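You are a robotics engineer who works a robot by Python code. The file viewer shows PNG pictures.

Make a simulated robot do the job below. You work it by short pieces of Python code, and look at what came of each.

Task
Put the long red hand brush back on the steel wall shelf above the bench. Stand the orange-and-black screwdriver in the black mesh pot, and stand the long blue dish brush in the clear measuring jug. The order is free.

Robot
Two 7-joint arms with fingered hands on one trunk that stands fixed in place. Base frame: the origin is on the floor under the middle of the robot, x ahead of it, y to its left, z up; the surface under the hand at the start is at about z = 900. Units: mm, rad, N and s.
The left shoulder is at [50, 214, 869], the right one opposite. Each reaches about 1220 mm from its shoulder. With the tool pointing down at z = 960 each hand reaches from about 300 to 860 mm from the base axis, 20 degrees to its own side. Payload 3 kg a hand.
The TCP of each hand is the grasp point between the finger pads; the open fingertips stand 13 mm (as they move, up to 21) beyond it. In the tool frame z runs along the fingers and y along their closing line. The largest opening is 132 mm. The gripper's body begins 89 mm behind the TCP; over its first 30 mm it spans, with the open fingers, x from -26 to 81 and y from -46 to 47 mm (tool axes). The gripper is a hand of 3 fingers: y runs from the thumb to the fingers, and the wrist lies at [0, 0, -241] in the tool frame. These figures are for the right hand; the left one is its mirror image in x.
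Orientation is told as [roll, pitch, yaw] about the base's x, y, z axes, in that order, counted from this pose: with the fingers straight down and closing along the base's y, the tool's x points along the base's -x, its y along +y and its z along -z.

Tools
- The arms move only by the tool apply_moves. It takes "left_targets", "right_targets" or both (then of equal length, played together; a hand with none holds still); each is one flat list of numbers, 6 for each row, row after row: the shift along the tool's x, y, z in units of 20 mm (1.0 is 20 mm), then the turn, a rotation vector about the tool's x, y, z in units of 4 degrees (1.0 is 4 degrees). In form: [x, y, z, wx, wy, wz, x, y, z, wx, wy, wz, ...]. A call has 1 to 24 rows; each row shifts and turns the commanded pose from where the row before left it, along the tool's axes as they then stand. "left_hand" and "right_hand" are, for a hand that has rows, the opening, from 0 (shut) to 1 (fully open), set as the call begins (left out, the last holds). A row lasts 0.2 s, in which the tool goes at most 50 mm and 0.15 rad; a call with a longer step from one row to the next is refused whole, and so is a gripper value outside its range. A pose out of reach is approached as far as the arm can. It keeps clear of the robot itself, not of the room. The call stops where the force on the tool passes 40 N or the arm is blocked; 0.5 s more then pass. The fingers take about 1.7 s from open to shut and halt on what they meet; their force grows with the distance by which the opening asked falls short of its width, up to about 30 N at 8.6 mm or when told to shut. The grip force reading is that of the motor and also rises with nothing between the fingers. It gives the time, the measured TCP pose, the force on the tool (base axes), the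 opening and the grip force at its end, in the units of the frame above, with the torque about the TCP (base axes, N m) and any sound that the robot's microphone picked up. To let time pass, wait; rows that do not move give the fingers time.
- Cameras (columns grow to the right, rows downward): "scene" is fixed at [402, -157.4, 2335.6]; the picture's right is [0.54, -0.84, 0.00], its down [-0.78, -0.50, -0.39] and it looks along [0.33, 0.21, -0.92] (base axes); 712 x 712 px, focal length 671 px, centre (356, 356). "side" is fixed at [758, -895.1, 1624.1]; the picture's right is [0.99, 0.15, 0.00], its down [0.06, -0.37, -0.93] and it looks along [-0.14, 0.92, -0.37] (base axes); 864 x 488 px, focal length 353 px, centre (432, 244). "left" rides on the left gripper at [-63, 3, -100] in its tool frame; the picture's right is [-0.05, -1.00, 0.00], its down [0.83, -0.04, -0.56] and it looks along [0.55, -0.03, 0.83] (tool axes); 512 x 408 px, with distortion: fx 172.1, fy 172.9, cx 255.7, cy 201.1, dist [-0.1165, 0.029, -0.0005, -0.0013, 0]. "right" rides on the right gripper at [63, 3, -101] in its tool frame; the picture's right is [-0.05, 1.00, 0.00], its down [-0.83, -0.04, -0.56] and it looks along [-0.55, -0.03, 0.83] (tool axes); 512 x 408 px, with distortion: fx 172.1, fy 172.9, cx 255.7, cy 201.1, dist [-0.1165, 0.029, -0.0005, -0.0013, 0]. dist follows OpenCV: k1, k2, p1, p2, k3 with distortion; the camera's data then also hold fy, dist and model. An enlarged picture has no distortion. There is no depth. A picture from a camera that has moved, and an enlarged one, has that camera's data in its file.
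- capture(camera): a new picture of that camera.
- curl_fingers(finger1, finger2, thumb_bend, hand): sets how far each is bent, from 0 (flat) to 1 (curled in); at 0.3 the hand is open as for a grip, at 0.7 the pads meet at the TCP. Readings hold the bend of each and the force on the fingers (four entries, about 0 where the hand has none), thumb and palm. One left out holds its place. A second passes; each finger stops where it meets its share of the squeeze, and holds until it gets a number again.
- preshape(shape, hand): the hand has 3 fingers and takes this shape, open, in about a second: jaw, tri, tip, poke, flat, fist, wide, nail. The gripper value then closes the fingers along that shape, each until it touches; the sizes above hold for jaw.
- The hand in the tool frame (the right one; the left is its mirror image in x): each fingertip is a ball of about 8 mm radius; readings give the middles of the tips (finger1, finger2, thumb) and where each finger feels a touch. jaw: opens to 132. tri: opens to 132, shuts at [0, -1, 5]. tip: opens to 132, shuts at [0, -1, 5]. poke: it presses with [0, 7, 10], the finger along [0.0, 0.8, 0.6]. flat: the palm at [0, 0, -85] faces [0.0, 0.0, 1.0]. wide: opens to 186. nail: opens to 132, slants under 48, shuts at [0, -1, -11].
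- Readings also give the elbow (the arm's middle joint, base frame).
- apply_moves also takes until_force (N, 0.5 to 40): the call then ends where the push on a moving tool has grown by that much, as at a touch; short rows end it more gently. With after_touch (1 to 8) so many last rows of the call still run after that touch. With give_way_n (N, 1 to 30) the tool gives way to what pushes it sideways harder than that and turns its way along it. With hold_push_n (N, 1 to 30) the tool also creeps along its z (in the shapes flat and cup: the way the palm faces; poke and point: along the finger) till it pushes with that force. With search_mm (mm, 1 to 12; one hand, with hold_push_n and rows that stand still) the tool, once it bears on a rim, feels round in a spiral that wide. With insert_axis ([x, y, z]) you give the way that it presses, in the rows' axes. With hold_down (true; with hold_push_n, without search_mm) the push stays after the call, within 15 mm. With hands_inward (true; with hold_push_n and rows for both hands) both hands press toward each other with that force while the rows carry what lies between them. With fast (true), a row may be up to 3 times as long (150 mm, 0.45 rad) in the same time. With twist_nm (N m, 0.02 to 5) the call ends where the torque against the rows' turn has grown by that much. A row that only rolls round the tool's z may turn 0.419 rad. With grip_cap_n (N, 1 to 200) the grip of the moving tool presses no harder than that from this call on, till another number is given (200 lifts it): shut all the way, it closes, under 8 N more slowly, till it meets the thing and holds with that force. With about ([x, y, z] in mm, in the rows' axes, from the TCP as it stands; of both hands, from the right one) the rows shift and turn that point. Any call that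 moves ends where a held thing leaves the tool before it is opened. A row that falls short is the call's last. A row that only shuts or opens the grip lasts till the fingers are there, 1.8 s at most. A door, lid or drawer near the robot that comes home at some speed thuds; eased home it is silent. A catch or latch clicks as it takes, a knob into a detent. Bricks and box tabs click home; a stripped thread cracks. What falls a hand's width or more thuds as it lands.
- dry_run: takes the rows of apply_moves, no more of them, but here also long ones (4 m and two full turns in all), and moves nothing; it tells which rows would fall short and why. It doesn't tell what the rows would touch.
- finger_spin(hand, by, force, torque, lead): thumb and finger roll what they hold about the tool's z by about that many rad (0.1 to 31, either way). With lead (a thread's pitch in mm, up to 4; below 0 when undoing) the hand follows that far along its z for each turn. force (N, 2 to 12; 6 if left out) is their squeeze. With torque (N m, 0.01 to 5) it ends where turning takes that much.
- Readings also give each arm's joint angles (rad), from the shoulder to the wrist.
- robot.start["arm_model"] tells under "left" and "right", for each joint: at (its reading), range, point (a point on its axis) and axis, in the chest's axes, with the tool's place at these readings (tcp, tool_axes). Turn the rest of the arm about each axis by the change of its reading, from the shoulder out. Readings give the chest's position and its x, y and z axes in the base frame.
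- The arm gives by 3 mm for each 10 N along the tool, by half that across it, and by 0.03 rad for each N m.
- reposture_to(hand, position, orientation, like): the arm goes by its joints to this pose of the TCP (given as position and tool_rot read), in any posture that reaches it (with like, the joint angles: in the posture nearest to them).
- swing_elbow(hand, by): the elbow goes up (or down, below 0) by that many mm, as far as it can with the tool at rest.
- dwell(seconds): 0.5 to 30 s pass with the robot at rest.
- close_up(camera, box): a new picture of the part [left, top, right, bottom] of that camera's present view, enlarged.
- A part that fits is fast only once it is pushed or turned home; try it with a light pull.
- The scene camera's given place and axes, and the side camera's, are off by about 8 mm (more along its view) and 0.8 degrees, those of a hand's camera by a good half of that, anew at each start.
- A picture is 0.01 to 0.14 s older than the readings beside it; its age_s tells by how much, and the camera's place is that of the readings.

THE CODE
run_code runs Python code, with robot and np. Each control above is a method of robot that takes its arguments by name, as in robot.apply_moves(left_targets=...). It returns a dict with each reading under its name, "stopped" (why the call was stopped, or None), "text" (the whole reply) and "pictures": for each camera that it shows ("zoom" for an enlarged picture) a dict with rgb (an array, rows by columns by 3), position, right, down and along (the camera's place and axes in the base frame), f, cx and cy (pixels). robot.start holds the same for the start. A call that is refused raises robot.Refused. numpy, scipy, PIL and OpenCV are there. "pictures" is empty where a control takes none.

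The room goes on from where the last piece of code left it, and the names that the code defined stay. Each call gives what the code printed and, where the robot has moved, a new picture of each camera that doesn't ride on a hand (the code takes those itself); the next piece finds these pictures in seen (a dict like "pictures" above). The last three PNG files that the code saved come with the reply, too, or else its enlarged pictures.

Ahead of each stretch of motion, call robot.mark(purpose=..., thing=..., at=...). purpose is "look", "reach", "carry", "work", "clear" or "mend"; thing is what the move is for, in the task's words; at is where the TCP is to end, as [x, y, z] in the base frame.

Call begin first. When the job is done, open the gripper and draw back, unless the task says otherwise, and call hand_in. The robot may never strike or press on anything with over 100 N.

Request:
begin()

```text
The code runs in /workdir/runs/start0.
t: 0.0
left_position: [558.1, 214.0, 1157.9]
left_tool_rot: [-0.001, -0.001, 0.002]
left_force: [0.1, -0.6, 0.1]
left_torque: [0.01, -0.01, 0.01]
left_gripper_width: 131.9
left_gripper_force: 0.2
left_shape: jaw
left_bend: [0.3, 0.3, 0.3]
left_finger forces: [0.0, 0.1, 0.0, 0.0, 0.0, 0.0]
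left_fingertips: [[-12.0, 74.4, 5.8], [12.0, 74.0, 5.0], [0.2, -75.0, 4.4]]
left_joint angles: [0.031, 0.103, -0.019, 0.269, 0.037, 0.586, 1.557]
left_elbow: [309.8, 209.5, 1468.6]
right_position: [558.4, -213.4, 1157.8]
right_tool_rot: [0.001, 0.0, -0.001]
right_force: [-0.1, 0.5, -0.3]
right_torque: [0.0, 0.02, 0.02]
right_gripper_width: 131.9
right_gripper_force: 0.0
right_shape: jaw
right_bend: [0.3, 0.3, 0.3]
right_finger forces: [0.0, 0.0, 0.0, 0.1, 0.0, 0.1]
right_fingertips: [[11.5, 73.9, 5.9], [-11.8, 73.2, 5.3], [-0.4, -73.9, 3.5]]
right_joint angles: [0.002, 0.103, -0.002, 0.269, 0.002, 0.586, -1.573]
right_elbow: [307.9, -214.2, 1466.1]
chest position: [0.1, -0.5, 954.4]
chest axes: [[1.0, 0.0, 0.0], [0.0, 1.0, 0.0], [0.0, 0.0, 1.0]]
at 0 s; pictures: scene, side
```

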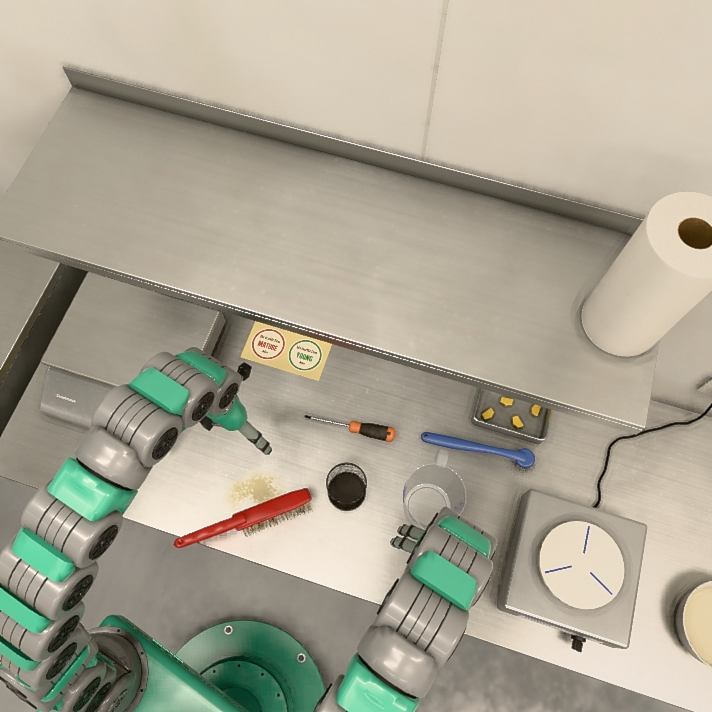

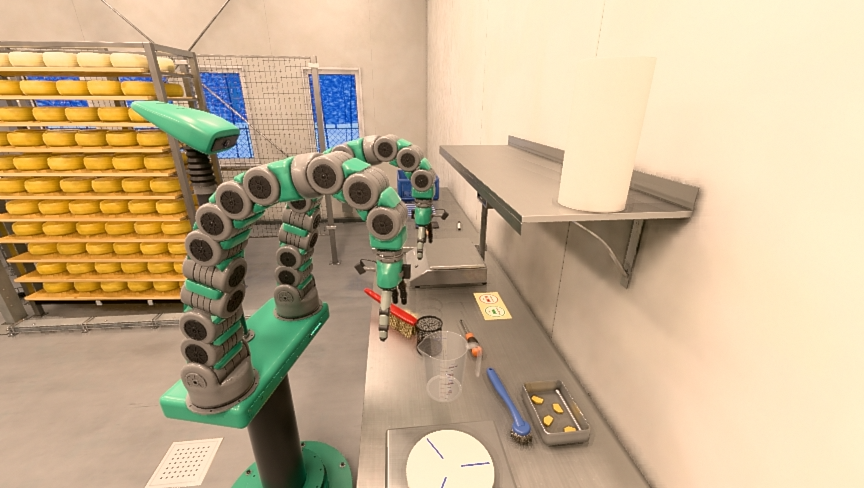

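```python
import numpy as np, cv2, json
from PIL import Image
print(robot.start.keys())
for k,v in robot.start['pictures'].items():
    print(k,{a:(b if a!='rgb' else b.shape) for a,b in v.items()})
print(robot.start['arm_model'])
z1=robot.close_up(camera='scene',box=[160,440,340,570])
z2=robot.close_up(camera='scene',box=[290,390,420,520])
z3=robot.close_up(camera='scene',box=[390,400,550,550])
print(z1['text'])
print({a:(b if a!='rgb' else b.shape) for a,b in z1['pictures']['zoom'].items()})
```

```text
dict_keys(['stopped', 'text', 't', 'left_position', 'left_tool_rot', 'left_force', 'left_torque', 'left_gripper_width', 'left_gripper_force', 'left_shape', 'left_bend', 'left_finger forces', 'left_fingertips', 'left_joint angles', 'left_elbow', 'right_position', 'right_tool_rot', 'right_force', 'right_torque', 'right_gripper_width', 'right_gripper_force', 'right_shape', 'right_bend', 'right_finger forces', 'right_fingertips', 'right_joint angles', 'right_elbow', 'chest position', 'chest axes', 'pictures', 'arm_model'])
scene {'position': array([ 402. , -157.4, 2335.6]), 'right': array([ 0.5374, -0.8433,  0.    ]), 'down': array([-0.7781, -0.4959, -0.3855]), 'along': array([ 0.3251,  0.2072, -0.9227]), 'f': 671.1, 'cx': 356.0, 'cy': 356.0, 'age_s': 0.112, 'rgb': (712, 712, 3)}
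right {'position': array([ 496.4, -210.1, 1260.8]), 'right': array([5.230e-02, 9.986e-01, 3.000e-04]), 'down': array([ 0.8306, -0.0437,  0.5553]), 'along': array([ 0.5545, -0.0288, -0.8317]), 'f': 172.1, 'cx': 255.7, 'cy': 201.1, 'fy': 172.9, 'dist': array([-0.1165,  0.029 , -0.0005, -0.0013,  0.    ]), 'model': 'radial', 'age_s': 0.096, 'rgb': (408, 512, 3)}
left {'position': array([ 621.7,  216.9, 1260.6]), 'right': array([ 5.060e-02, -9.988e-01, -5.000e-04]), 'down': array([-0.83  , -0.0423,  0.5562]), 'along': array([-0.5555, -0.0277, -0.831 ]), 'f': 172.1, 'cx': 255.7, 'cy': 201.1, 'fy': 172.9, 'dist': array([-0.1165,  0.029 , -0.0005, -0.0013,  0.    ]), 'model': 'radial', 'age_s': 0.128, 'rgb': (408, 512, 3)}
side {'position': array([ 758. , -895.1, 1624.1]), 'right': array([0.9888, 0.1494, 0.    ]), 'down': array([ 0.0553, -0.3658, -0.9291]), 'along': array([-0.1388,  0.9186, -0.3699]), 'f': 352.6, 'cx': 432.0, 'cy': 244.0, 'age_s': 0.124, 'rgb': (488, 864, 3)}
{'left': {'at': [0.03159, 0.10297, -0.01902, 0.26878, 0.03665, 0.58591, 1.55736], 'range': [[-2.46091, 2.46091], [-0.41888, 0.64577], [-0.62832, 0.62832], [-0.29671, 0.64577], [-2.86234, 2.86234], [-0.68068, 0.68068], [-3.00197, 3.00197]], 'point': [[50.0, 213.8, -85.0], [73.3, 214.5, 149.5], [119.3, 214.5, 293.9], [308.7, 210.4, 512.9], [383.1, 211.4, 527.0], [559.1, 213.7, 446.5], [559.1, 213.7, 386.5]], 'axis': [[0.0, 0.0, 1.0], [-0.0948, 2.9985, 0.0], [-1.9044, -0.0602, 0.608], [-0.0802, 3.9966, 0.1444], [-0.9825, -0.013, -0.1857], [-0.0398, 2.9997, 0.0004], [0.0002, -0.0001, 1.0]], 'slides': [False, False, False, False, False, False, False], 'tcp': [559.0, 213.8, 205.2], 'tool_axes': [[-1.0, 0.0001, 0.0002], [0.0001, 1.0, 0.0001], [-0.0002, 0.0001, -1.0]]}, 'right': {'at': [0.00227, 0.10297, -0.00122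, 0.26878, 0.00244, 0.58573, -1.57167], 'range': [[-2.46091, 2.46091], [-0.41888, 0.64577], [-0.62832, 0.62832], [-0.29671, 0.64577], [-2.86234, 2.86234], [-0.68068, 0.68068], [-3.00197, 3.00197]], 'point': [[50.0, -213.7, -85.0], [73.3, -213.8, 149.5], [119.4, -213.8, 293.9], [308.6, -213.5, 513.0], [383.0, -213.6, 527.0], [559.0, -213.8, 446.6], [559.0, -213.8, 386.6]], 'axis': [[0.0, 0.0, -1.0], [0.0066, 3.0, 0.0], [1.9053, -0.0042, -0.6083], [0.0057, 4.0, -0.0097], [0.9827, -0.001, 0.1853], [0.0029, 3.0, 0.0], [-0.0001, 0.0, -1.0]], 'slides': [False, False, False, False, False, False, False], 'tcp': [559.0, -213.8, 205.2], 'tool_axes': [[-1.0, 0.0001, 0.0001], [0.0001, 1.0, 0.0], [-0.0001, 0.0, -1.0]]}}
3.96 times; it has an f, cx and cy of its own
{'position': array([ 402. , -157.4, 2335.6]), 'right': array([ 0.5374, -0.8433,  0.    ]), 'down': array([-0.7781, -0.4959, -0.3855]), 'along': array([ 0.3251,  0.2072, -0.9227]), 'f': 2654.4, 'cx': 775.3, 'cy': -233.4, 'age_s': 0.112, 'rgb': (712, 712, 3)}
at 0 s; pictures: 002_zoom.png, 003_zoom.png, 004_zoom.png
```

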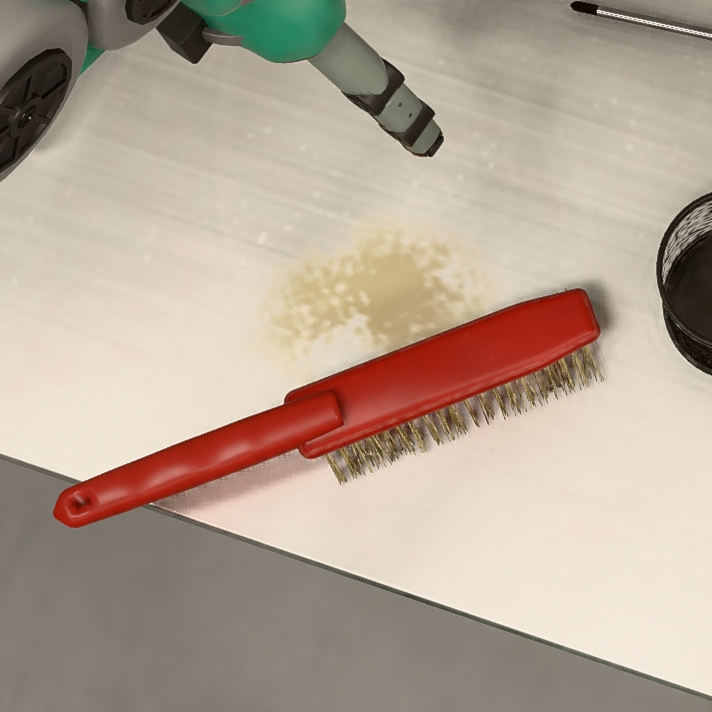

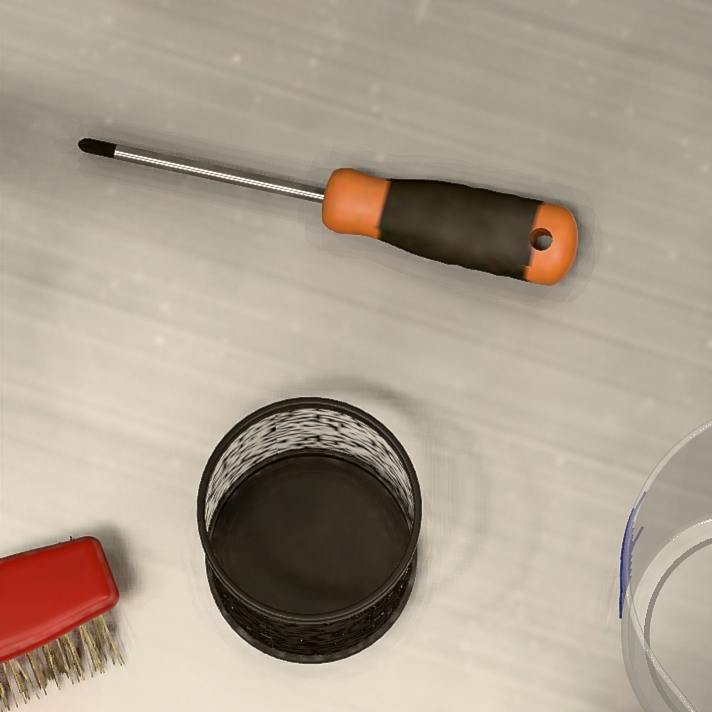

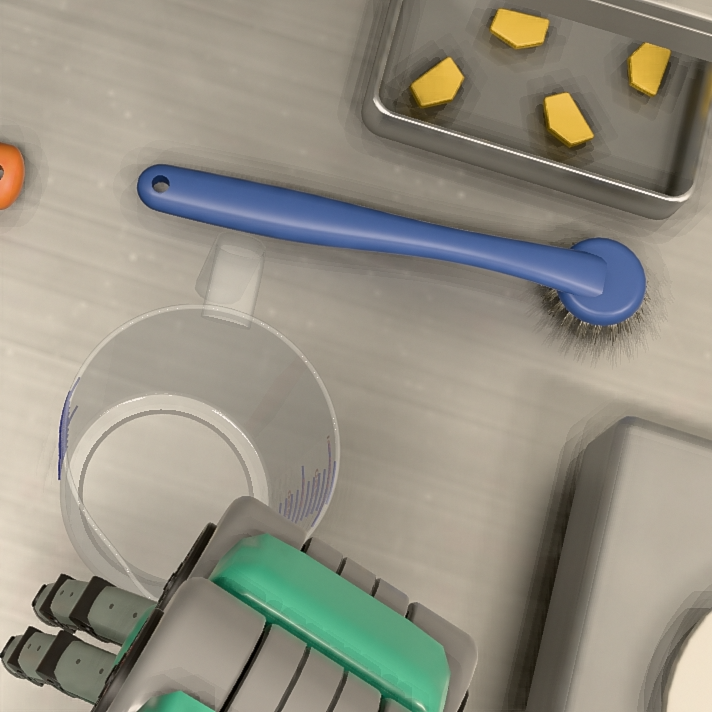

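```python
s1=robot.close_up(camera='side',box=[350,270,500,420])
s2=robot.close_up(camera='side',box=[450,340,600,470])
s3=robot.close_up(camera='side',box=[420,100,720,300])
for s in (s1,s2,s3): print({a:(b if a!='rgb' else b.shape) for a,b in s['pictures']['zoom'].items()})
```

```text
{'position': array([ 758. , -895.1, 1624.1]), 'right': array([0.9888, 0.1494, 0.    ]), 'down': array([ 0.0553, -0.3658, -0.9291]), 'along': array([-0.1388,  0.9186, -0.3699]), 'f': 1147.1, 'cx': 454.8, 'cy': -84.6, 'age_s': 0.124, 'rgb': (488, 864, 3)}
{'position': array([ 758. , -895.1, 1624.1]), 'right': array([0.9888, 0.1494, 0.    ]), 'down': array([ 0.0553, -0.3658, -0.9291]), 'along': array([-0.1388,  0.9186, -0.3699]), 'f': 1323.6, 'cx': 82.9, 'cy': -360.4, 'age_s': 0.124, 'rgb': (488, 864, 3)}
{'position': array([ 758. , -895.1, 1624.1]), 'right': array([0.9888, 0.1494, 0.    ]), 'down': array([ 0.0553, -0.3658, -0.9291]), 'along': array([-0.1388,  0.9186, -0.3699]), 'f': 860.3, 'cx': 95.3, 'cy': 351.4, 'age_s': 0.124, 'rgb': (488, 864, 3)}
at 0 s; pictures: 005_zoom.png, 006_zoom.png, 007_zoom.png
```

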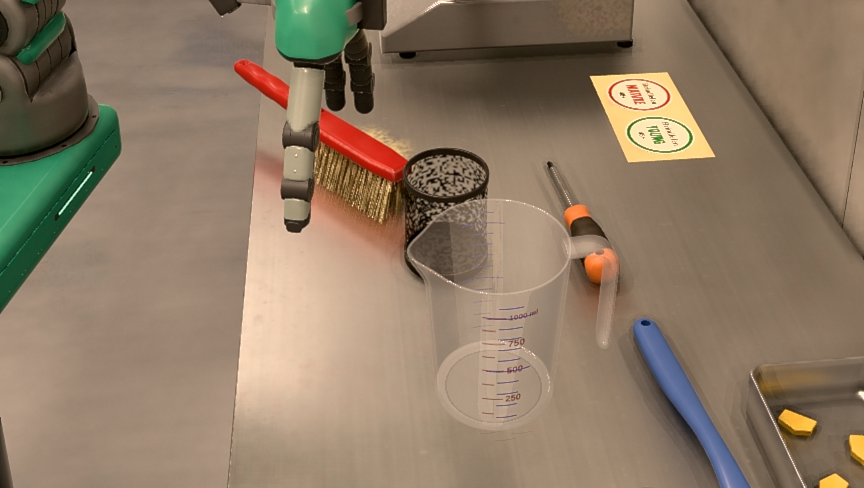

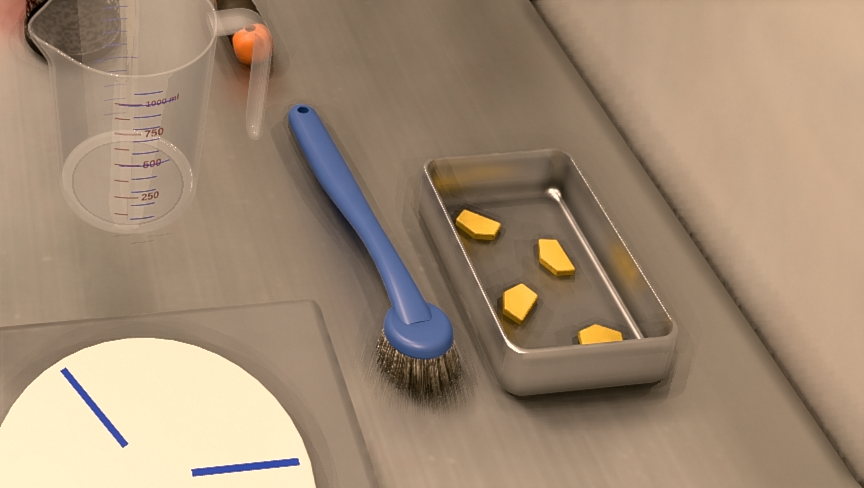

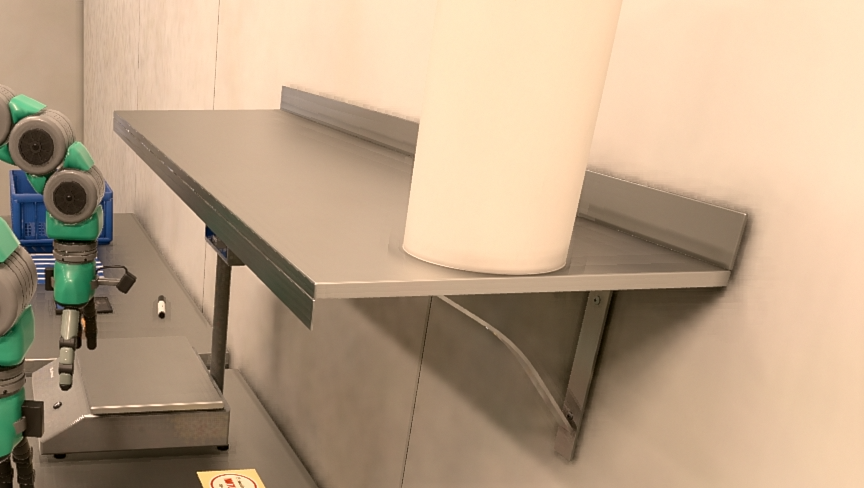

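```python
cl=robot.capture(camera='left'); cr=robot.capture(camera='right')
L0=cl['pictures']['left']; R0=cr['pictures']['right']
Image.fromarray(L0['rgb']).resize((1024,816),Image.LANCZOS).save('L0.png')
Image.fromarray(R0['rgb']).resize((1024,816),Image.LANCZOS).save('R0.png')
```

```text
at 0 s; pictures: L0.png, R0.png
```

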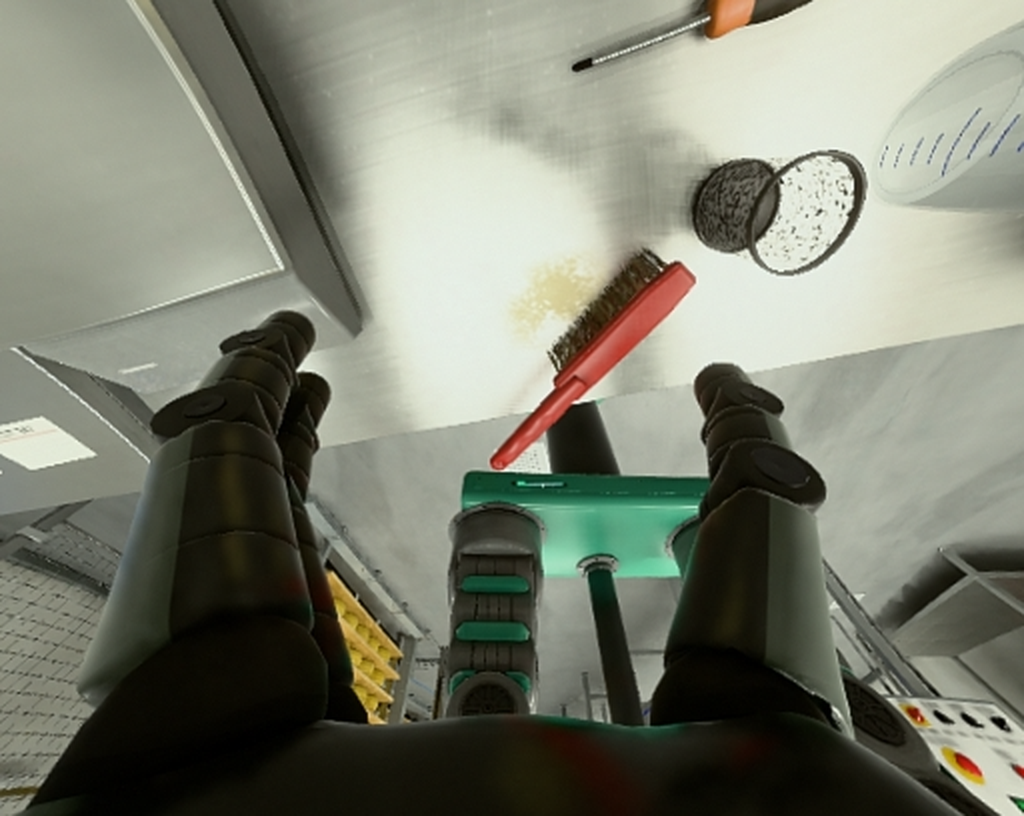

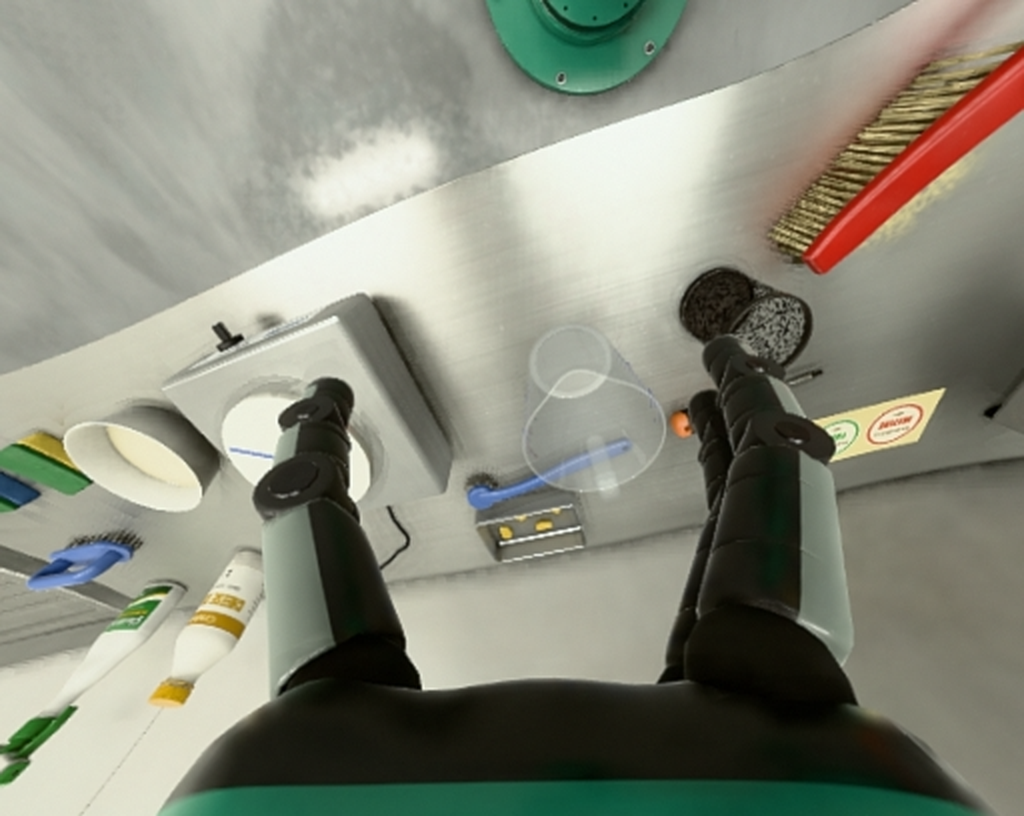

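```python
lz1=robot.close_up(camera='left',box=[230,110,370,250])
lz2=robot.close_up(camera='left',box=[270,0,450,145])
rz1=robot.close_up(camera='right',box=[225,150,365,270])
for s in (lz1,lz2,rz1): print({a:(b if a!='rgb' else b.shape) for a,b in s['pictures']['zoom'].items()})
```

```text
{'position': array([ 621.7,  216.9, 1260.6]), 'right': array([ 5.060e-02, -9.988e-01, -5.000e-04]), 'down': array([-0.83  , -0.0423,  0.5562]), 'along': array([-0.5555, -0.0277, -0.831 ]), 'f': 469.0, 'cx': 122.5, 'cy': 268.1, 'age_s': 0.128, 'rgb': (410, 512, 3)}
{'position': array([ 621.7,  216.9, 1260.6]), 'right': array([ 5.060e-02, -9.988e-01, -5.000e-04]), 'down': array([-0.83  , -0.0423,  0.5562]), 'along': array([-0.5555, -0.0277, -0.831 ]), 'f': 415.3, 'cx': -28.1, 'cy': 545.9, 'age_s': 0.128, 'rgb': (410, 512, 3)}
{'position': array([ 496.4, -210.1, 1260.8]), 'right': array([5.230e-02, 9.986e-01, 3.000e-04]), 'down': array([ 0.8306, -0.0437,  0.5553]), 'along': array([ 0.5545, -0.0288, -0.8317]), 'f': 553.5, 'cx': 118.0, 'cy': 173.3, 'age_s': 0.096, 'rgb': (410, 512, 3)}
at 0 s; pictures: 010_zoom.png, 011_zoom.png, 012_zoom.png
```

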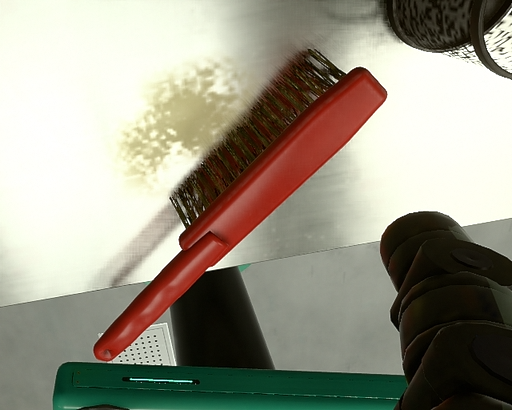

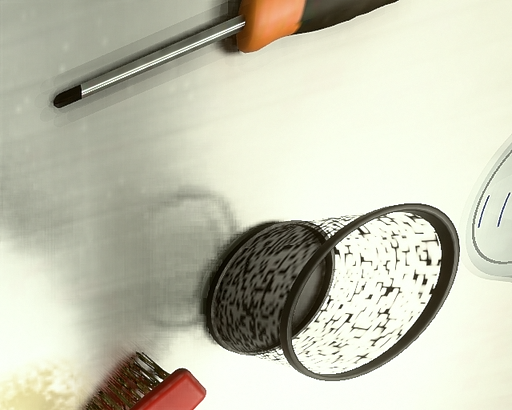

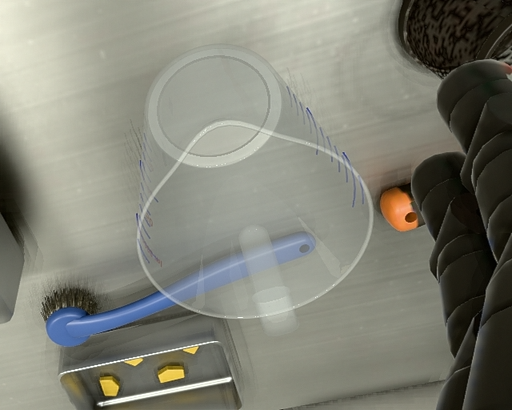

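```python
def Z(r): return r['pictures']['zoom']
def ray(c,u,v):
    if 'dist' in c and c.get('dist') is not None:
        K=np.array([[c['f'],0,c['cx']],[0,c.get('fy',c['f']),c['cy']],[0,0,1]])
        p=cv2.undistortPointsIter(np.array([[[u,v]]],float),K,np.array(c['dist'],float),None,None,(cv2.TERM_CRITERIA_COUNT,50,1e-9))[0,0]
        x,y=p
    else:
        x=(u-c['cx'])/c['f']; y=(v-c['cy'])/c['f']
    d=np.array(c['along'])+x*np.array(c['right'])+y*np.array(c['down'])
    return np.array(c['position'],float), d/np.linalg.norm(d)
def onz(c,u,v,z):
    o,d=ray(c,u,v); return o+d*(z-o[2])/d[2]
def tri(*obs):
    A=np.zeros((3,3));b=np.zeros(3);rs=[]
    for c,u,v in obs:
        o,d=ray(c,u,v); M=np.eye(3)-np.outer(d,d); A+=M;b+=M@o; rs.append((o,d))
    p=np.linalg.solve(A,b)
    return p,[float(np.linalg.norm(np.cross(p-o,d))) for o,d in rs]
def proj(c,p):
    q=np.array(p,float)-c['position']; x=q@c['right']/(q@c['along']); y=q@c['down']/(q@c['along'])
    if c.get('dist') is not None:
        k1,k2,p1,p2,k3=c['dist']; r2=x*x+y*y; s=1+k1*r2+k2*r2*r2
        x,y=x*s+2*p1*x*y+p2*(r2+2*x*x), y*s+p1*(r2+2*y*y)+2*p2*x*y
    return np.array([c['cx']+c['f']*x,c['cy']+c.get('fy',c['f'])*y])
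np.set_printoptions(precision=1,suppress=True)
SC=robot.start['pictures']['scene']; SD=robot.start['pictures']['side']
def show(n,*o):
    p,e=tri(*o); print(n,p,np.round(e,1)); return p
show('red hole',(Z(z1),80,500),(Z(lz1),106,352),(Z(s1),245,66))
show('red hole sc+L',(Z(z1),80,500),(Z(lz1),106,352))
show('red head corner A',(Z(z1),582,292),(Z(lz1),362,70))
show('red head corner B',(Z(z1),597,333),(Z(lz1),385,95))
show('red handle end',(Z(z1),337,405),(Z(lz1),220,240))
show('sd tip',(Z(z2),79,144),(Z(lz2),53,104),(Z(s1),548,162))
show('sd tip',(Z(z2),79,144),(Z(lz2),53,104))
show('sd neck',(Z(z2),324,195),(Z(lz2),244,22))
show('sd hole',(Z(z2),541,238),(Z(rz1),411,216),(Z(s1),603,250))
show('blue hole',(Z(z3),161,184),(Z(rz1),305,247),(Z(s2),302,110))
show('blue hole',(Z(z3),161,184),(Z(rz1),305,247))
show('blue hole',(Z(rz1),305,247),(Z(s2),302,110))
show('blue head',(Z(z3),603,278),(Z(rz1),68,328),(Z(s2),419,325))
show('pot rim c',(Z(z2),310,510),(Z(lz2),369,293),(Z(s1),447,175))
show('pot bottom c',(Z(z2),311,557),(Z(lz2),270,288))
show('jug bottom c',(Z(z3),166,495),(Z(rz1),214,106),(Z(s1),494,385))
show('shelf front right',(SC,645,428),(Z(s3),315,285))
show('shelf back left top',(SC,64,66),(Z(s3),283,86))
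show('shelf back left',(SC,73,87),(Z(s3),281,109))
for k in ('left','right'):
    P=np.array(robot.start[k+'_position'])
    for t in robot.start[k+'_fingertips']:
        w=P+np.array([-t[0],t[1],-t[2]])
        print(k,w,proj(SC,w),proj(SD,w),proj(Z(z1),w),proj(Z(z3),w),proj(Z(s1),w),proj(Z(s3),w))
```

```text
red hole [353.5 219.1 979.7] [10.6  3.1  8.5]
red hole sc+L [362.8 219.4 993.8] [2.7 2.7]
red head corner A [577.7  76.3 976. ] [4.2 4.2]
red head corner B [564.7  58.1 975.8] [4.1 4.1]
red handle end [467.  143.9 990.2] [0.3 0.3]
sd tip [707.6 175.4 913.2] [12.7  3.9  8.9]
sd tip [708.  175.7 930.5] [7.8 7.8]
sd neck [743.2  81.2 929. ] [7.7 7.7]
sd hole [770.3  -0.8 933.6] [10.4  4.7  6.9]
blue hole [811.9 -71.  916. ] [11.8  3.5  8.8]
blue hole [829.3 -65.9 893.4] [3.2 3.2]
blue hole [803.4 -74.3 918.8] [1.1 1.1]
blue head [ 880.3 -273.   934. ] [11.3  4.2  8. ]
pot rim c [ 621.9    6.5 1001.8] [8.7 1.1 8. ]
pot bottom c [624.4  10.5 924.4] [3.9 3.9]
jug bottom c [ 685.9 -149.5  902.4] [11.4  4.6  7.2]
shelf front right [ 824.4 -346.8 1460.8] [6.1 6.1]
shelf back left top [ 858.3  703.2 1504.7] [11.8 11.8]
shelf back left [ 856.1  701.3 1464.9] [9.8 9.8]
left [ 570.1  288.4 1152.1] [201.3 412.5] [429.5 242.7] [163.4  -9.8] [-839.6   77.9] [446.8 -88.9] [ 89.3 348.2]
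left [ 546.1  288.  1152.9] [193.4 423.1] [423.  242.2] [132.1  31.8] [-874.9  124.8] [425.7 -90.6] [ 73.5 346.9]
left [ 557.9  139.  1153.5] [263.3 460.6] [418.7 258.7] [408.6 180.2] [-563.9  291.7] [411.6 -36.9] [ 62.9 387.2]
right [ 546.9 -139.5 1151.9] [392.9 552.5] [394.4 303.1] [921.1 543.9] [ 12.7 700.8] [332.4 107.8] [  3.5 495.7]
right [ 570.2 -140.2 1152.5] [400.3 540.8] [403.2 303.8] [950.5 497.6] [ 45.8 648.8] [361.2 110. ] [ 25.1 497.3]
right [ 558.8 -287.3 1154.3] [472.8 595.6] [382.7 338.3] [1237.1  714.4] [368.2 892.7] [294.5 222.1] [-24.9 581.4]
at 0 s; pictures: none, as the robot has not moved
```

```python
a1=robot.close_up(camera='scene',box=[220,300,340,420])
a2=robot.close_up(camera='right',box=[380,160,490,250])
a3=robot.close_up(camera='side',box=[350,225,530,345])
for s in (a1,a2,a3): print({a:(b if a!='rgb' else b.shape) for a,b in s['pictures']['zoom'].items() if a in('f','cx','cy','rgb')})
```

```text
{'f': 3981.6, 'cx': 806.9, 'cy': 332.3, 'rgb': (712, 712, 3)}
{'f': 660.8, 'cx': -508.7, 'cy': 186.9, 'rgb': (410, 512, 3)}
{'f': 1433.9, 'cx': 399.5, 'cy': 77.3, 'rgb': (488, 864, 3)}
at 0 s; pictures: 013_zoom.png, 014_zoom.png, 015_zoom.png
```

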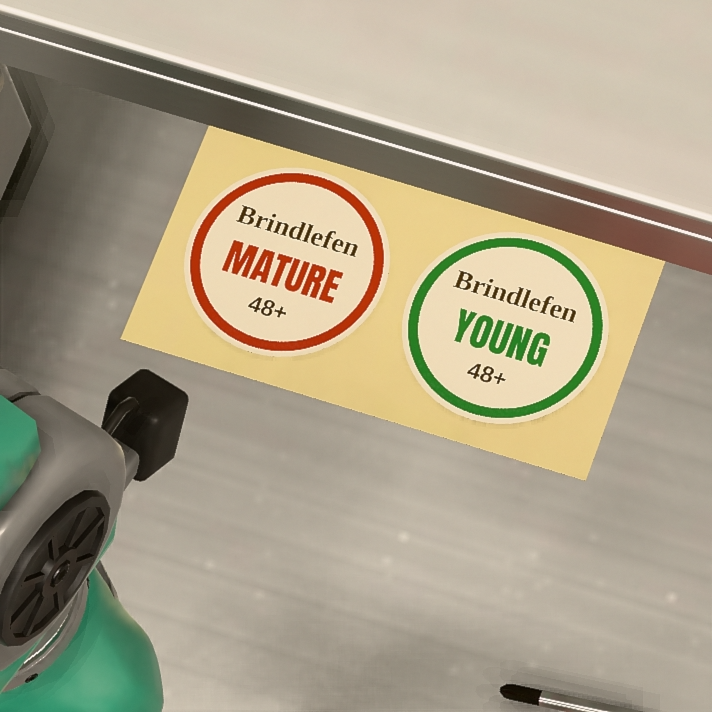

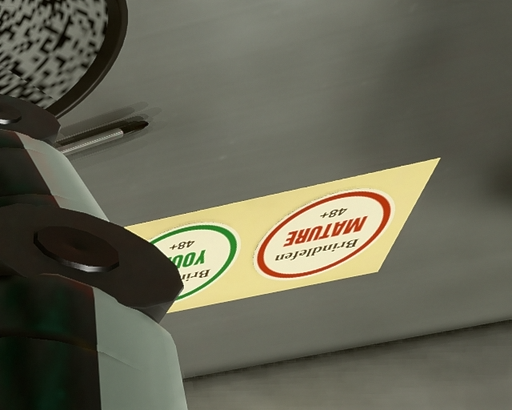

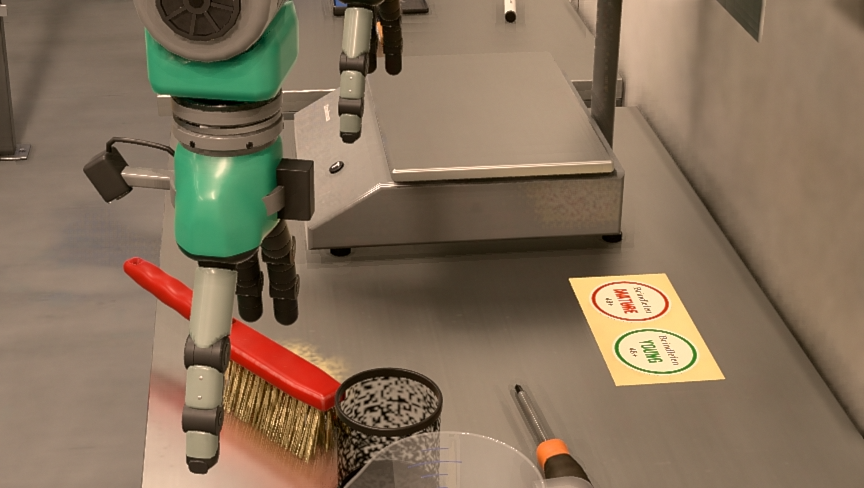

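```python
a4=robot.close_up(camera='scene',box=[490,480,660,660])
a5=robot.close_up(camera='right',box=[70,130,240,270])
a6=robot.close_up(camera='side',box=[375,405,520,488])
for s in (a4,a5,a6): print({a:(b if a!='rgb' else b.shape) for a,b in s['pictures']['zoom'].items() if a in('f','cx','cy','rgb')})
```

```text
{'f': 2654.4, 'cx': -510.3, 'cy': -490.5, 'rgb': (712, 712, 3)}
{'f': 449.9, 'cx': 548.9, 'cy': 207.3, 'rgb': (410, 512, 3)}
{'f': 2073.1, 'cx': 340.9, 'cy': -946.6, 'rgb': (488, 864, 3)}
at 0 s; pictures: 016_zoom.png, 017_zoom.png, 018_zoom.png
```

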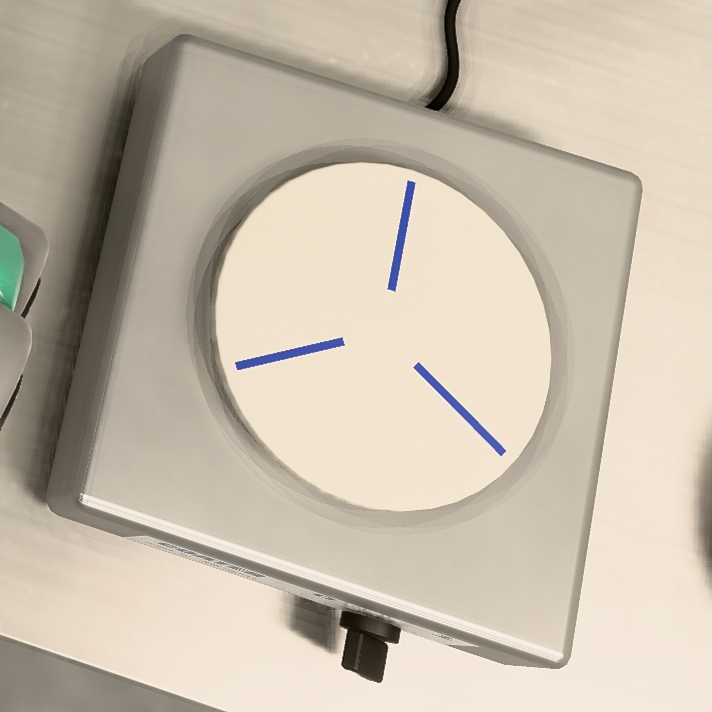

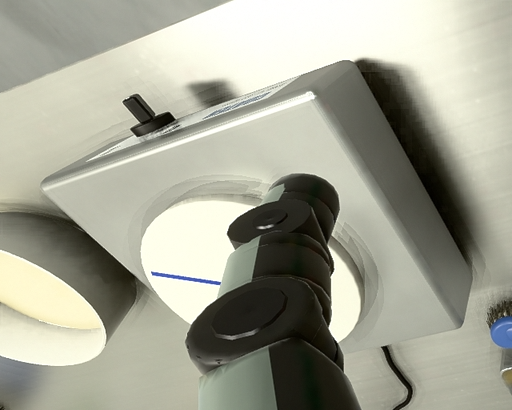

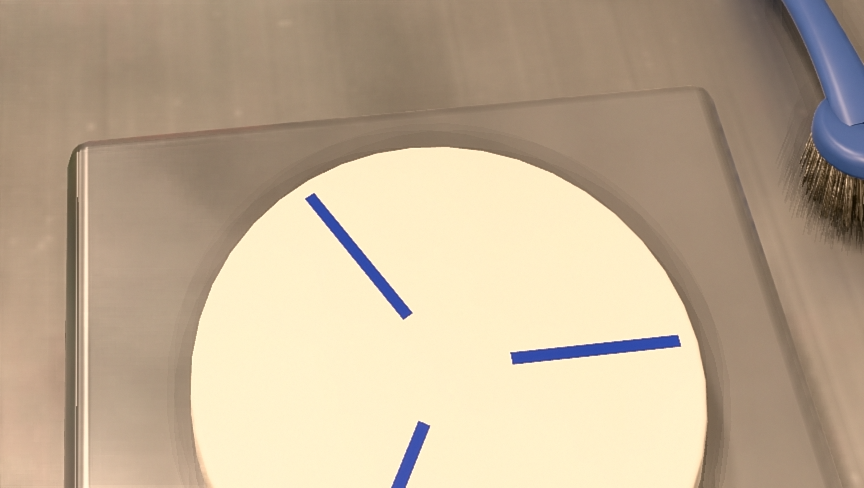

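```python
from scipy.optimize import least_squares
from scipy.spatial.transform import Rotation as Rot
def corr(c,x):
    # x: rotation (camera axes, rad), shift (camera axes, mm)
    B=np.array([c['right'],c['down'],c['along']],float).T
    U,_,Vt=np.linalg.svd(B); B=U@Vt
    B2=B@Rot.from_rotvec(x[:3]).as_matrix()
    d={k:v for k,v in c.items()}
    d['position']=np.array(c['position'],float)+B@x[3:]; d['right'],d['down'],d['along']=B2.T
    return d
cams={'z1':('scene',Z(z1)),'z2':('scene',Z(z2)),'z3':('scene',Z(z3)),'a1':('scene',Z(a1)),'a4':('scene',Z(a4)),'SC':('scene',SC),
's1':('side',Z(s1)),'s2':('side',Z(s2)),'s3':('side',Z(s3)),'a3':('side',Z(a3)),'a6':('side',Z(a6)),'SD':('side',SD),
'lz1':('left',Z(lz1)),'lz2':('left',Z(lz2)),'L0':('left',L0),
'rz1':('right',Z(rz1)),'a2':('right',Z(a2)),'a5':('right',Z(a5)),'R0':('right',R0)}
obs={
'redhole':[('z1',80,499,2),('lz1',106,353,2),('s1',244,66,2),('a3',134,263,2)],
'redA':[('z1',582,294,4),('lz1',362,71,3)],
'redB':[('z1',595,331,4),('lz1',383,95,3)],
'sdtip':[('z2',79,144,2),('lz2',53,104,1.5),('s1',548,162,1.5),('a2',149,123,1.5),('a1',500,691,2),('a3',517,385,1.5)],
'sdblack':[('z2',115,151,2),('lz2',81,93,1.5),('a2',122,130,2)],
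'sdhole':[('z2',541,238,3),('rz1',411,216,2)],
'bluehole':[('z3',161,184,2),('rz1',305,247,1.5),('s2',302,110,1.5)],
'bluehead':[('z3',603,278,4),('rz1',68,328,3),('s2',419,325,3)],
'lab1':[('a1',121,339,1.5),('a2',440,158,1),('a3',569,279,1)],
'lab2':[('a1',586,480,1.5),('a3',616,386,1)],
'lab3':[('a2',378,272,1),('a3',665,273,1)],
'mature':[('a1',287,262,2),('a2',324,234,2),('a3',630,301,1.5)],
'young':[('a1',505,328,2),('a3',655,351,1.5)],
't1o':[('a4',411,182,1.5),('a6',680,341,1.5)],
't1i':[('a4',392,290,1.5),('a6',512,358,1.5)],
't2o':[('a4',236,366,1.5),('a6',310,196,1.5)],
't2i':[('a4',344,341,1.5),('a6',408,316,1.5)],
't3i':[('a4',416,365,1.5),('a6',424,423,1.5)],
't3o':[('a4',504,453,1.5),('a5',152,274,1.5)],
'ch1':[('z3',438,82,3),('s2',478,222,2),('rz1',190,349,4)],
'ch2':[('z3',520,27,3),('s2',556,255,2),('rz1',172,374,2)],
'ch4':[('z3',650,68,3),('rz1',109,387,2)],
'shFR':[('SC',645,428,1.5),('s3',315,285,2)],
'shBLt':[('SC',64,66,1),('s3',283,86,1.5)],
'Lth':[('z1',422,138,4),('a3',350,128,3)],
'Lf':[('a3',394,62,3)],
'Rth':[('a3',202,456,3)],
'Rf1':[('z3',24,655,4),('a3',250,308,3)],
'Rf2':[('z3',56,603,4),('a3',286,311,3)],
'bolt1':[('SC',228.5,630,0.7),('R0',325,23.5,0.7)],
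'bolt2':[('SC',301.5,658,0.7),('R0',280.5,39,0.7)],
}
known={'Lth':[557.9,139,1153.5],'Lf':[570.1,288.4,1152.1],'Rth':[558.8,-287.3,1154.3],'Rf1':[546.9,-139.5,1151.9],'Rf2':[570.2,-140.2,1152.5]}
cn=['scene','side','left','right']
def solve(obs,known,cams,extra=None):
    names=list(obs)
    p0=[np.array(known[n],float) if n in known else tri(*[(cams[c][1],u,v) for c,u,v,s in obs[n]])[0] for n in names]
    def res(x):
        X={n:x[6*i:6*i+6] for i,n in enumerate(cn)}
        C={k:corr(c,X[n]) for k,(n,c) in cams.items()}
        P=dict(zip(names,x[24:].reshape(-1,3)))
        r=[]
        for n in cn:
            s=1 if n in('scene','side') else 0.55
            r+=list(X[n][:3]/(np.radians(0.6)*s))+list(X[n][3:]/(np.array([6,6,10])*s))
        for n in names:
            for c,u,v,s in obs[n]: r+=list((proj(C[c],P[n])-[u,v])/s)
            if n in known: r+=list((P[n]-known[n])/1.5)
        for n in ('lab2','lab3','mature','young'): r.append((P[n][2]-P['lab1'][2])/0.5)
        for n in ('t1i','t2o','t2i','t3i','t3o'): r.append((P[n][2]-P['t1o'][2])/0.5)
        r.append((P['bolt1'][2]-P['bolt2'][2])/2)
        r.append((P['lab1'][2]-900)/10)
        if extra: r+=extra(P)
        return np.array(r)
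    x0=np.concatenate([np.zeros(24)]+p0)
    sc=np.concatenate([np.tile([.01,.01,.01,5,5,5],4),np.ones(len(x0)-24)*5])
    s=least_squares(res,x0,x_scale=sc,loss='soft_l1',f_scale=1.5)
    X={n:s.x[6*i:6*i+6] for i,n in enumerate(cn)}
    P=dict(zip(names,s.x[24:].reshape(-1,3)))
    C={k:corr(c,X[n]) for k,(n,c) in cams.items()}
    for n in cn: print(n,np.round(np.degrees(X[n][:3]),2).tolist(),X[n][3:])
    for n in names: print(n,P[n],[ (c,np.round(proj(C[c],P[n])-[u,v],1).tolist()) for c,u,v,s_ in obs[n]])
    return X,P,C
X,P,C=solve(obs,known,cams)
```

```text
scene [-0.79, -0.11, -0.45] [-4.4  2.9  9.2]
side [-0.16, 0.03, -0.08] [-2.2  1.8 -2. ]
left [-0.05, -0.07, -0.03] [-1.1  0.1  9.8]
right [0.15, -0.06, -0.33] [-3.7 -5.  -2.5]
redhole [342.1 218.  969.7] [('z1', [-0.2, 1.0]), ('lz1', [0.1, -0.4]), ('s1', [-0.1, -1.6]), ('a3', [1.9, 0.5])]
redA [564.2  70.2 949.3] [('z1', [0.5, -0.3]), ('lz1', [-0.2, 0.3])]
redB [551.7  53.6 951.5] [('z1', [-0.0, 0.0]), ('lz1', [0.0, -0.0])]
sdtip [698.7 174.2 903. ] [('z2', [-0.5, -0.3]), ('lz2', [0.5, 0.1]), ('s1', [-0.0, -0.5]), ('a2', [-0.5, -0.6]), ('a1', [0.3, -1.3]), ('a3', [-1.0, -0.1])]
sdblack [703.5 159.5 904.7] [('z2', [0.2, 0.9]), ('lz2', [-0.6, 0.1]), ('a2', [-0.1, 1.8])]
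sdhole [760.6  -5.2 927.1] [('z2', [-0.3, 0.1]), ('rz1', [-0.2, 0.2])]
bluehole [802.9 -74.8 911.1] [('z3', [-0.9, 0.7]), ('rz1', [-0.3, 0.5]), ('s2', [0.4, 0.1])]
bluehead [ 872.2 -276.1  929.8] [('z3', [-0.1, 1.7]), ('rz1', [1.3, 1.1]), ('s2', [0.4, 0.3])]
lab1 [736.7 378.4 896.9] [('a1', [1.2, -0.6]), ('a2', [0.3, -0.4]), ('a3', [-0.3, -0.2])]
lab2 [786.1 195.4 896.9] [('a1', [-0.0, 0.3]), ('a3', [0.3, -0.2])]
lab3 [833.2 404.6 897. ] [('a2', [0.1, -0.3]), ('a3', [0.4, 0.2])]
mature [797.3 344.  897. ] [('a1', [-0.7, -0.1]), ('a2', [-1.1, 0.9]), ('a3', [-0.6, -0.0])]
young [820.8 256.9 896.9] [('a1', [-0.1, -0.1]), ('a3', [0.0, 0.3])]
t1o [ 794.5 -434.1 1006.7] [('a4', [1.2, -0.1]), ('a6', [-0.3, -0.6])]
t1i [ 742.9 -447.9 1006.8] [('a4', [-0.4, 0.1]), ('a6', [0.2, 0.2])]
t2o [ 671.4 -401.1 1006.7] [('a4', [0.0, -0.3]), ('a6', [-0.2, 0.1])]
t2i [ 709.3 -439.  1006.8] [('a4', [-0.4, 0.1]), ('a6', [0.1, 0.2])]
t3i [ 718.1 -472.4 1006.8] [('a4', [-0.3, -0.2]), ('a6', [-0.1, 0.2])]
t3o [ 704.9 -524.3 1006.7] [('a4', [-0.1, -0.4]), ('a5', [-0.5, -0.3])]
ch1 [ 923.5 -164.   908.1] [('z3', [1.1, 0.8]), ('s2', [0.6, -0.6]), ('rz1', [2.7, -5.0])]
ch2 [ 972.  -183.6  905.6] [('z3', [-0.4, -0.3]), ('s2', [-0.2, 0.1]), ('rz1', [-0.3, 0.2])]
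ch4 [ 987.4 -248.   907.5] [('z3', [0.0, 0.0]), ('rz1', [0.0, -0.0])]
shFR [ 818.  -345.6 1454.6] [('SC', [-0.1, 0.3]), ('s3', [0.2, -0.1])]
shBLt [ 847.1  697.4 1494.8] [('SC', [-0.1, 0.3]), ('s3', [0.7, -0.3])]
Lth [ 558.3  138.6 1153.9] [('z1', [-2.1, -1.7]), ('a3', [-1.9, 2.3])]
Lf [ 570.6  288.7 1152.8] [('a3', [-2.1, 3.1])]
Rth [ 558.7 -287.9 1153.5] [('a3', [0.4, -2.2])]
Rf1 [ 547.2 -139.1 1152.3] [('z3', [-0.1, 1.0]), ('a3', [-0.0, 1.2])]
Rf2 [ 570.4 -139.5 1152.8] [('z3', [0.7, 1.1]), ('a3', [-0.1, 0.8])]
bolt1 [172.  174.6  41.9] [('SC', [-0.0, 0.1]), ('R0', [0.1, 0.2])]
bolt2 [231.4 -64.6  41.8] [('SC', [0.2, 0.1]), ('R0', [0.3, -0.0])]
at 0 s; pictures: none, as the robot has not moved
```

```python
def fitcircle(obsl,p0):
    # horizontal circle: centre xyz, radius; obsl list of (cam,[(u,v)..])
    def res(x):
        r=[]
        for c,pts in obsl:
            for u,v in pts:
                q=onz(c,u,v,x[2]); r.append(np.hypot(*(q[:2]-x[:2]))-x[3])
        return r
    s=least_squares(res,p0); return s.x,np.abs(s.fun).max()
print('pot rim outer',fitcircle([(C['z2'],[(310,397),(197,510),(422,510),(310,625),(230,430),(390,430)]),(C['lz2'],[(280,330),(330,381),(460,248),(415,203),(420,336),(340,229)]),(C['a3'],[(334,402),(442,399),(388,368),(388,436)])],[615,5,990,40]))
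print('pot bottom',fitcircle([(C['z2'],[(310,663),(205,560),(416,560),(240,634),(385,632)]),(C['lz2'],[(205,312),(245,354),(230,255),(290,222)])],[615,5,900,40]))
print('jug rim',fitcircle([(C['z3'],[(200,305),(340,450),(62,440),(300,348),(100,345)]),(C['rz1'],[(373,212),(138,232),(240,318),(330,287),(175,296)]),(C['s1'],[(500,294),(571,245),(490,199),(545,213)])],[680,-150,1050,60]))
print('jug bottom',fitcircle([(C['z3'],[(166,394),(268,495),(66,495)]),(C['rz1'],[(146,108),(282,104),(220,46),(210,168)]),(C['s1'],[(437,383),(551,385),(494,431),(494,340)])],[680,-150,900,50]))
show('spout',(C['rz1'],225,122),(C['s1'],409,256))
show('jug handle top out',(C['z3'],238,236),(C['rz1'],280,333),(C['s1'],615,245))
show('jug handle bottom',(C['rz1'],254,228),(C['s1'],604,346))
print('screwdriver')
for n,u,v in [('neck',324,198),('collar top',345,168),('collar bot',337,233),('waist t',390,180),('waist b',380,239),('mid t',450,181),('mid b',435,260),('end t',545,202),('end b',527,280),('end',578,245)]:
    print(n,onz(C['z2'],u,v,913))
show('neck',(C['z2'],324,195),(C['lz2'],244,22))
print('blue')
for n,u,v,z in [('end',137,187,908),('t',170,165,908),('b',160,211,908),('t',300,192,912),('b',290,240,912),('t',400,216,918),('b',394,253,918),('t',480,235,925),('b',475,268,925),('t',560,247,930),('b',552,286,930),('head t',603,238,928),('head b',603,326,928),('head e',646,282,928),('br',600,362,899),('br',660,315,899),('br',535,320,899)]:
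    print(n,onz(C['z3'],u,v,z))
print('red')
show('handle end',(C['z1'],337,405),(C['lz1'],220,240))
show('head back corner',(C['z1'],288,394),(C['lz1'],182,236))
show('bristle a',(C['z1'],603,381),(C['s1'],385,222))
print('table edge',onz(C['z1'],0,455,898),onz(C['z1'],712,700,898),onz(C['a4'],0,634,898),onz(C['a4'],226,712,898))
print('shelf')
for u,v in [(645,428),(0,238),(73,87),(230,315),(400,360),(656,352),(620,356),(583,315),(630,235)]: print(u,v,onz(C['SC'],u,v,1454.6))
for u,v in [(315,285),(114,111),(281,109),(731,271),(403,247),(567,262),(500,275)]: print(u,v,onz(C['s3'],u,v,1454.6))
print('tray',[onz(C['z3'],u,v,940) for u,v in [(375,105),(690,200)]])
show('tray corner',(C['z3'],378,106),(C['s2'],426,165))
show('tray corner2',(C['z3'],680,200),(C['s2'],515,350))
show('ttable corner',(C['a4'],185,36),(C['a6'],705,90))
show('ttable corner',(C['a4'],83,497),(C['a6'],82,148))
```

```text
pot rim outer (array([611.8,   5. , 992.6,  41.9]), np.float64(2.4997755489017166))
pot bottom (array([611.5,   5.3, 899.7,  40.7]), np.float64(0.7625475814242861))
jug rim (array([ 677.8, -154. , 1042.2,   58.9]), np.float64(2.3652941141263426))
jug bottom (array([ 677.9, -154.6,  900.7,   48.8]), np.float64(2.0253879020240433))
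spout [ 611.5 -172.2 1037.7] [0.9 0.9]
jug handle top out [ 770.  -123.9 1027.3] [2.1 2.7 2.1]
jug handle bottom [ 768.1 -122.8  924.7] [0.7 0.7]
screwdriver
neck [731.3  77.3 913. ]
collar top [746.2  77.  913. ]
collar bot [722.1  65.1 913. ]
waist t [751.8  59.3 913. ]
waist b [729.3  49.5 913. ]
mid t [764.4  39.  913. ]
mid b [733.9  26.6 913. ]
end t [777.7   2.7 913. ]
end b [746.8  -8.1 913. ]
end [769.9 -17.5 913. ]
neck [732.6  78.2 911.1] [0.1 0.1]
blue
end [796.7 -65.8 908. ]
t [815.  -73.7 908. ]
b [792.5 -81.4 908. ]
t [ 836.6 -133.9  912. ]
b [ 813.2 -141.6  912. ]
t [ 850.7 -180.4  918. ]
b [ 833.1 -186.8  918. ]
t [ 861.1 -216.9  925. ]
b [ 845.6 -222.6  925. ]
t [ 875.1 -251.5  930. ]
b [ 856.3 -257.2  930. ]
head t [ 890.9 -266.9  928. ]
head b [ 853.  -286.6  928. ]
head e [ 883. -294.  928.]
br [ 846.1 -296.3  899. ]
br [ 882.2 -310.   899. ]
br [ 847.2 -260.5  899. ]
red
handle end [449.2 140.1 962. ] [0.3 0.3]
head back corner [441.4 166.3 946.8] [1.9 1.9]
bristle a [540.6  43.7 900.7] [2.8 2.8]
table edge [334.3 287.1 898. ] [436.3 -93.5 898. ] [ 516.4 -381.2  898. ] [ 545.8 -491.3  898. ]
shelf
645 428 [ 818.4 -345.6 1454.6]
0 238 [ 563.5  589.9 1454.6]
73 87 [ 843.2  695.1 1454.6]
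230 315 [ 649.4  222.5 1454.6]
400 360 [ 723.   -18.3 1454.6]
656 352 [ 928.9 -313.4 1454.6]
620 356 [ 895.9 -273.5 1454.6]
583 315 [ 925.2 -202.3 1454.6]
630 235 [1084.9 -203.3 1454.6]
315 285 [ 817.8 -345.9 1454.6]
114 111 [ 558.6  626.8 1454.6]
281 109 [ 846.2  706.1 1454.6]
731 271 [1103.8 -268.8 1454.6]
403 247 [ 891.7 -237.8 1454.6]
567 262 [ 999.9 -262.4 1454.6]
500 275 [ 943.6 -303.5 1454.6]
tray [array([ 885.1, -143.2,  940. ]), array([ 925.7, -292.1,  940. ])]
tray corner [ 887.2 -144.6  934.8] [0.1 0.1]
tray corner2 [ 926.2 -288.7  933.4] [0.6 0.6]
ttable corner [ 805.8 -312.   978.5] [0.2 0.2]
ttable corner [ 583.7 -372.3  979.8] [0.2 0.2]
at 0 s; pictures: none, as the robot has not moved
```

```python
b1=robot.close_up(camera='side',box=[355,280,435,345])
b2=robot.close_up(camera='right',box=[228,210,323,265])
b3=robot.close_up(camera='side',box=[490,195,580,250])
for k,n,s in (('b1','side',b1),('b2','right',b2),('b3','side',b3)):
    C[k]=corr(Z(s),X[n]); print({a:(b if a!='rgb' else b.shape) for a,b in Z(s).items() if a in('f','cx','cy','rgb')})
d=robot.dry_run(left_targets=[0,0,2,0,0,0, -2,0,2,0,0,3]); print(d)
```

```text
{'f': 2647.2, 'cx': 709.8, 'cy': -270.3, 'rgb': (488, 864, 3)}
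{'f': 899.8, 'cx': 147.1, 'cy': 9.2, 'rgb': (410, 512, 3)}
{'f': 3128.5, 'cx': -481.9, 'cy': 434.8, 'rgb': (488, 864, 3)}
{'stopped': None, 'text': 'every row is in reach\nleft fingertips at the last pose, as now bent (base frame): [[626.0, 284.0, 1074.0], [603.0, 289.0, 1074.0], [583.0, 140.0, 1075.0]]', 'every row is in reach': '', 'left fingertips at the last pose, as now bent (base frame)': [[626.0, 284.0, 1074.0], [603.0, 289.0, 1074.0], [583.0, 140.0, 1075.0]], 'pictures': {}}
at 0 s; pictures: scene, side, 019_zoom.png, 020_zoom.png, 021_zoom.png
```

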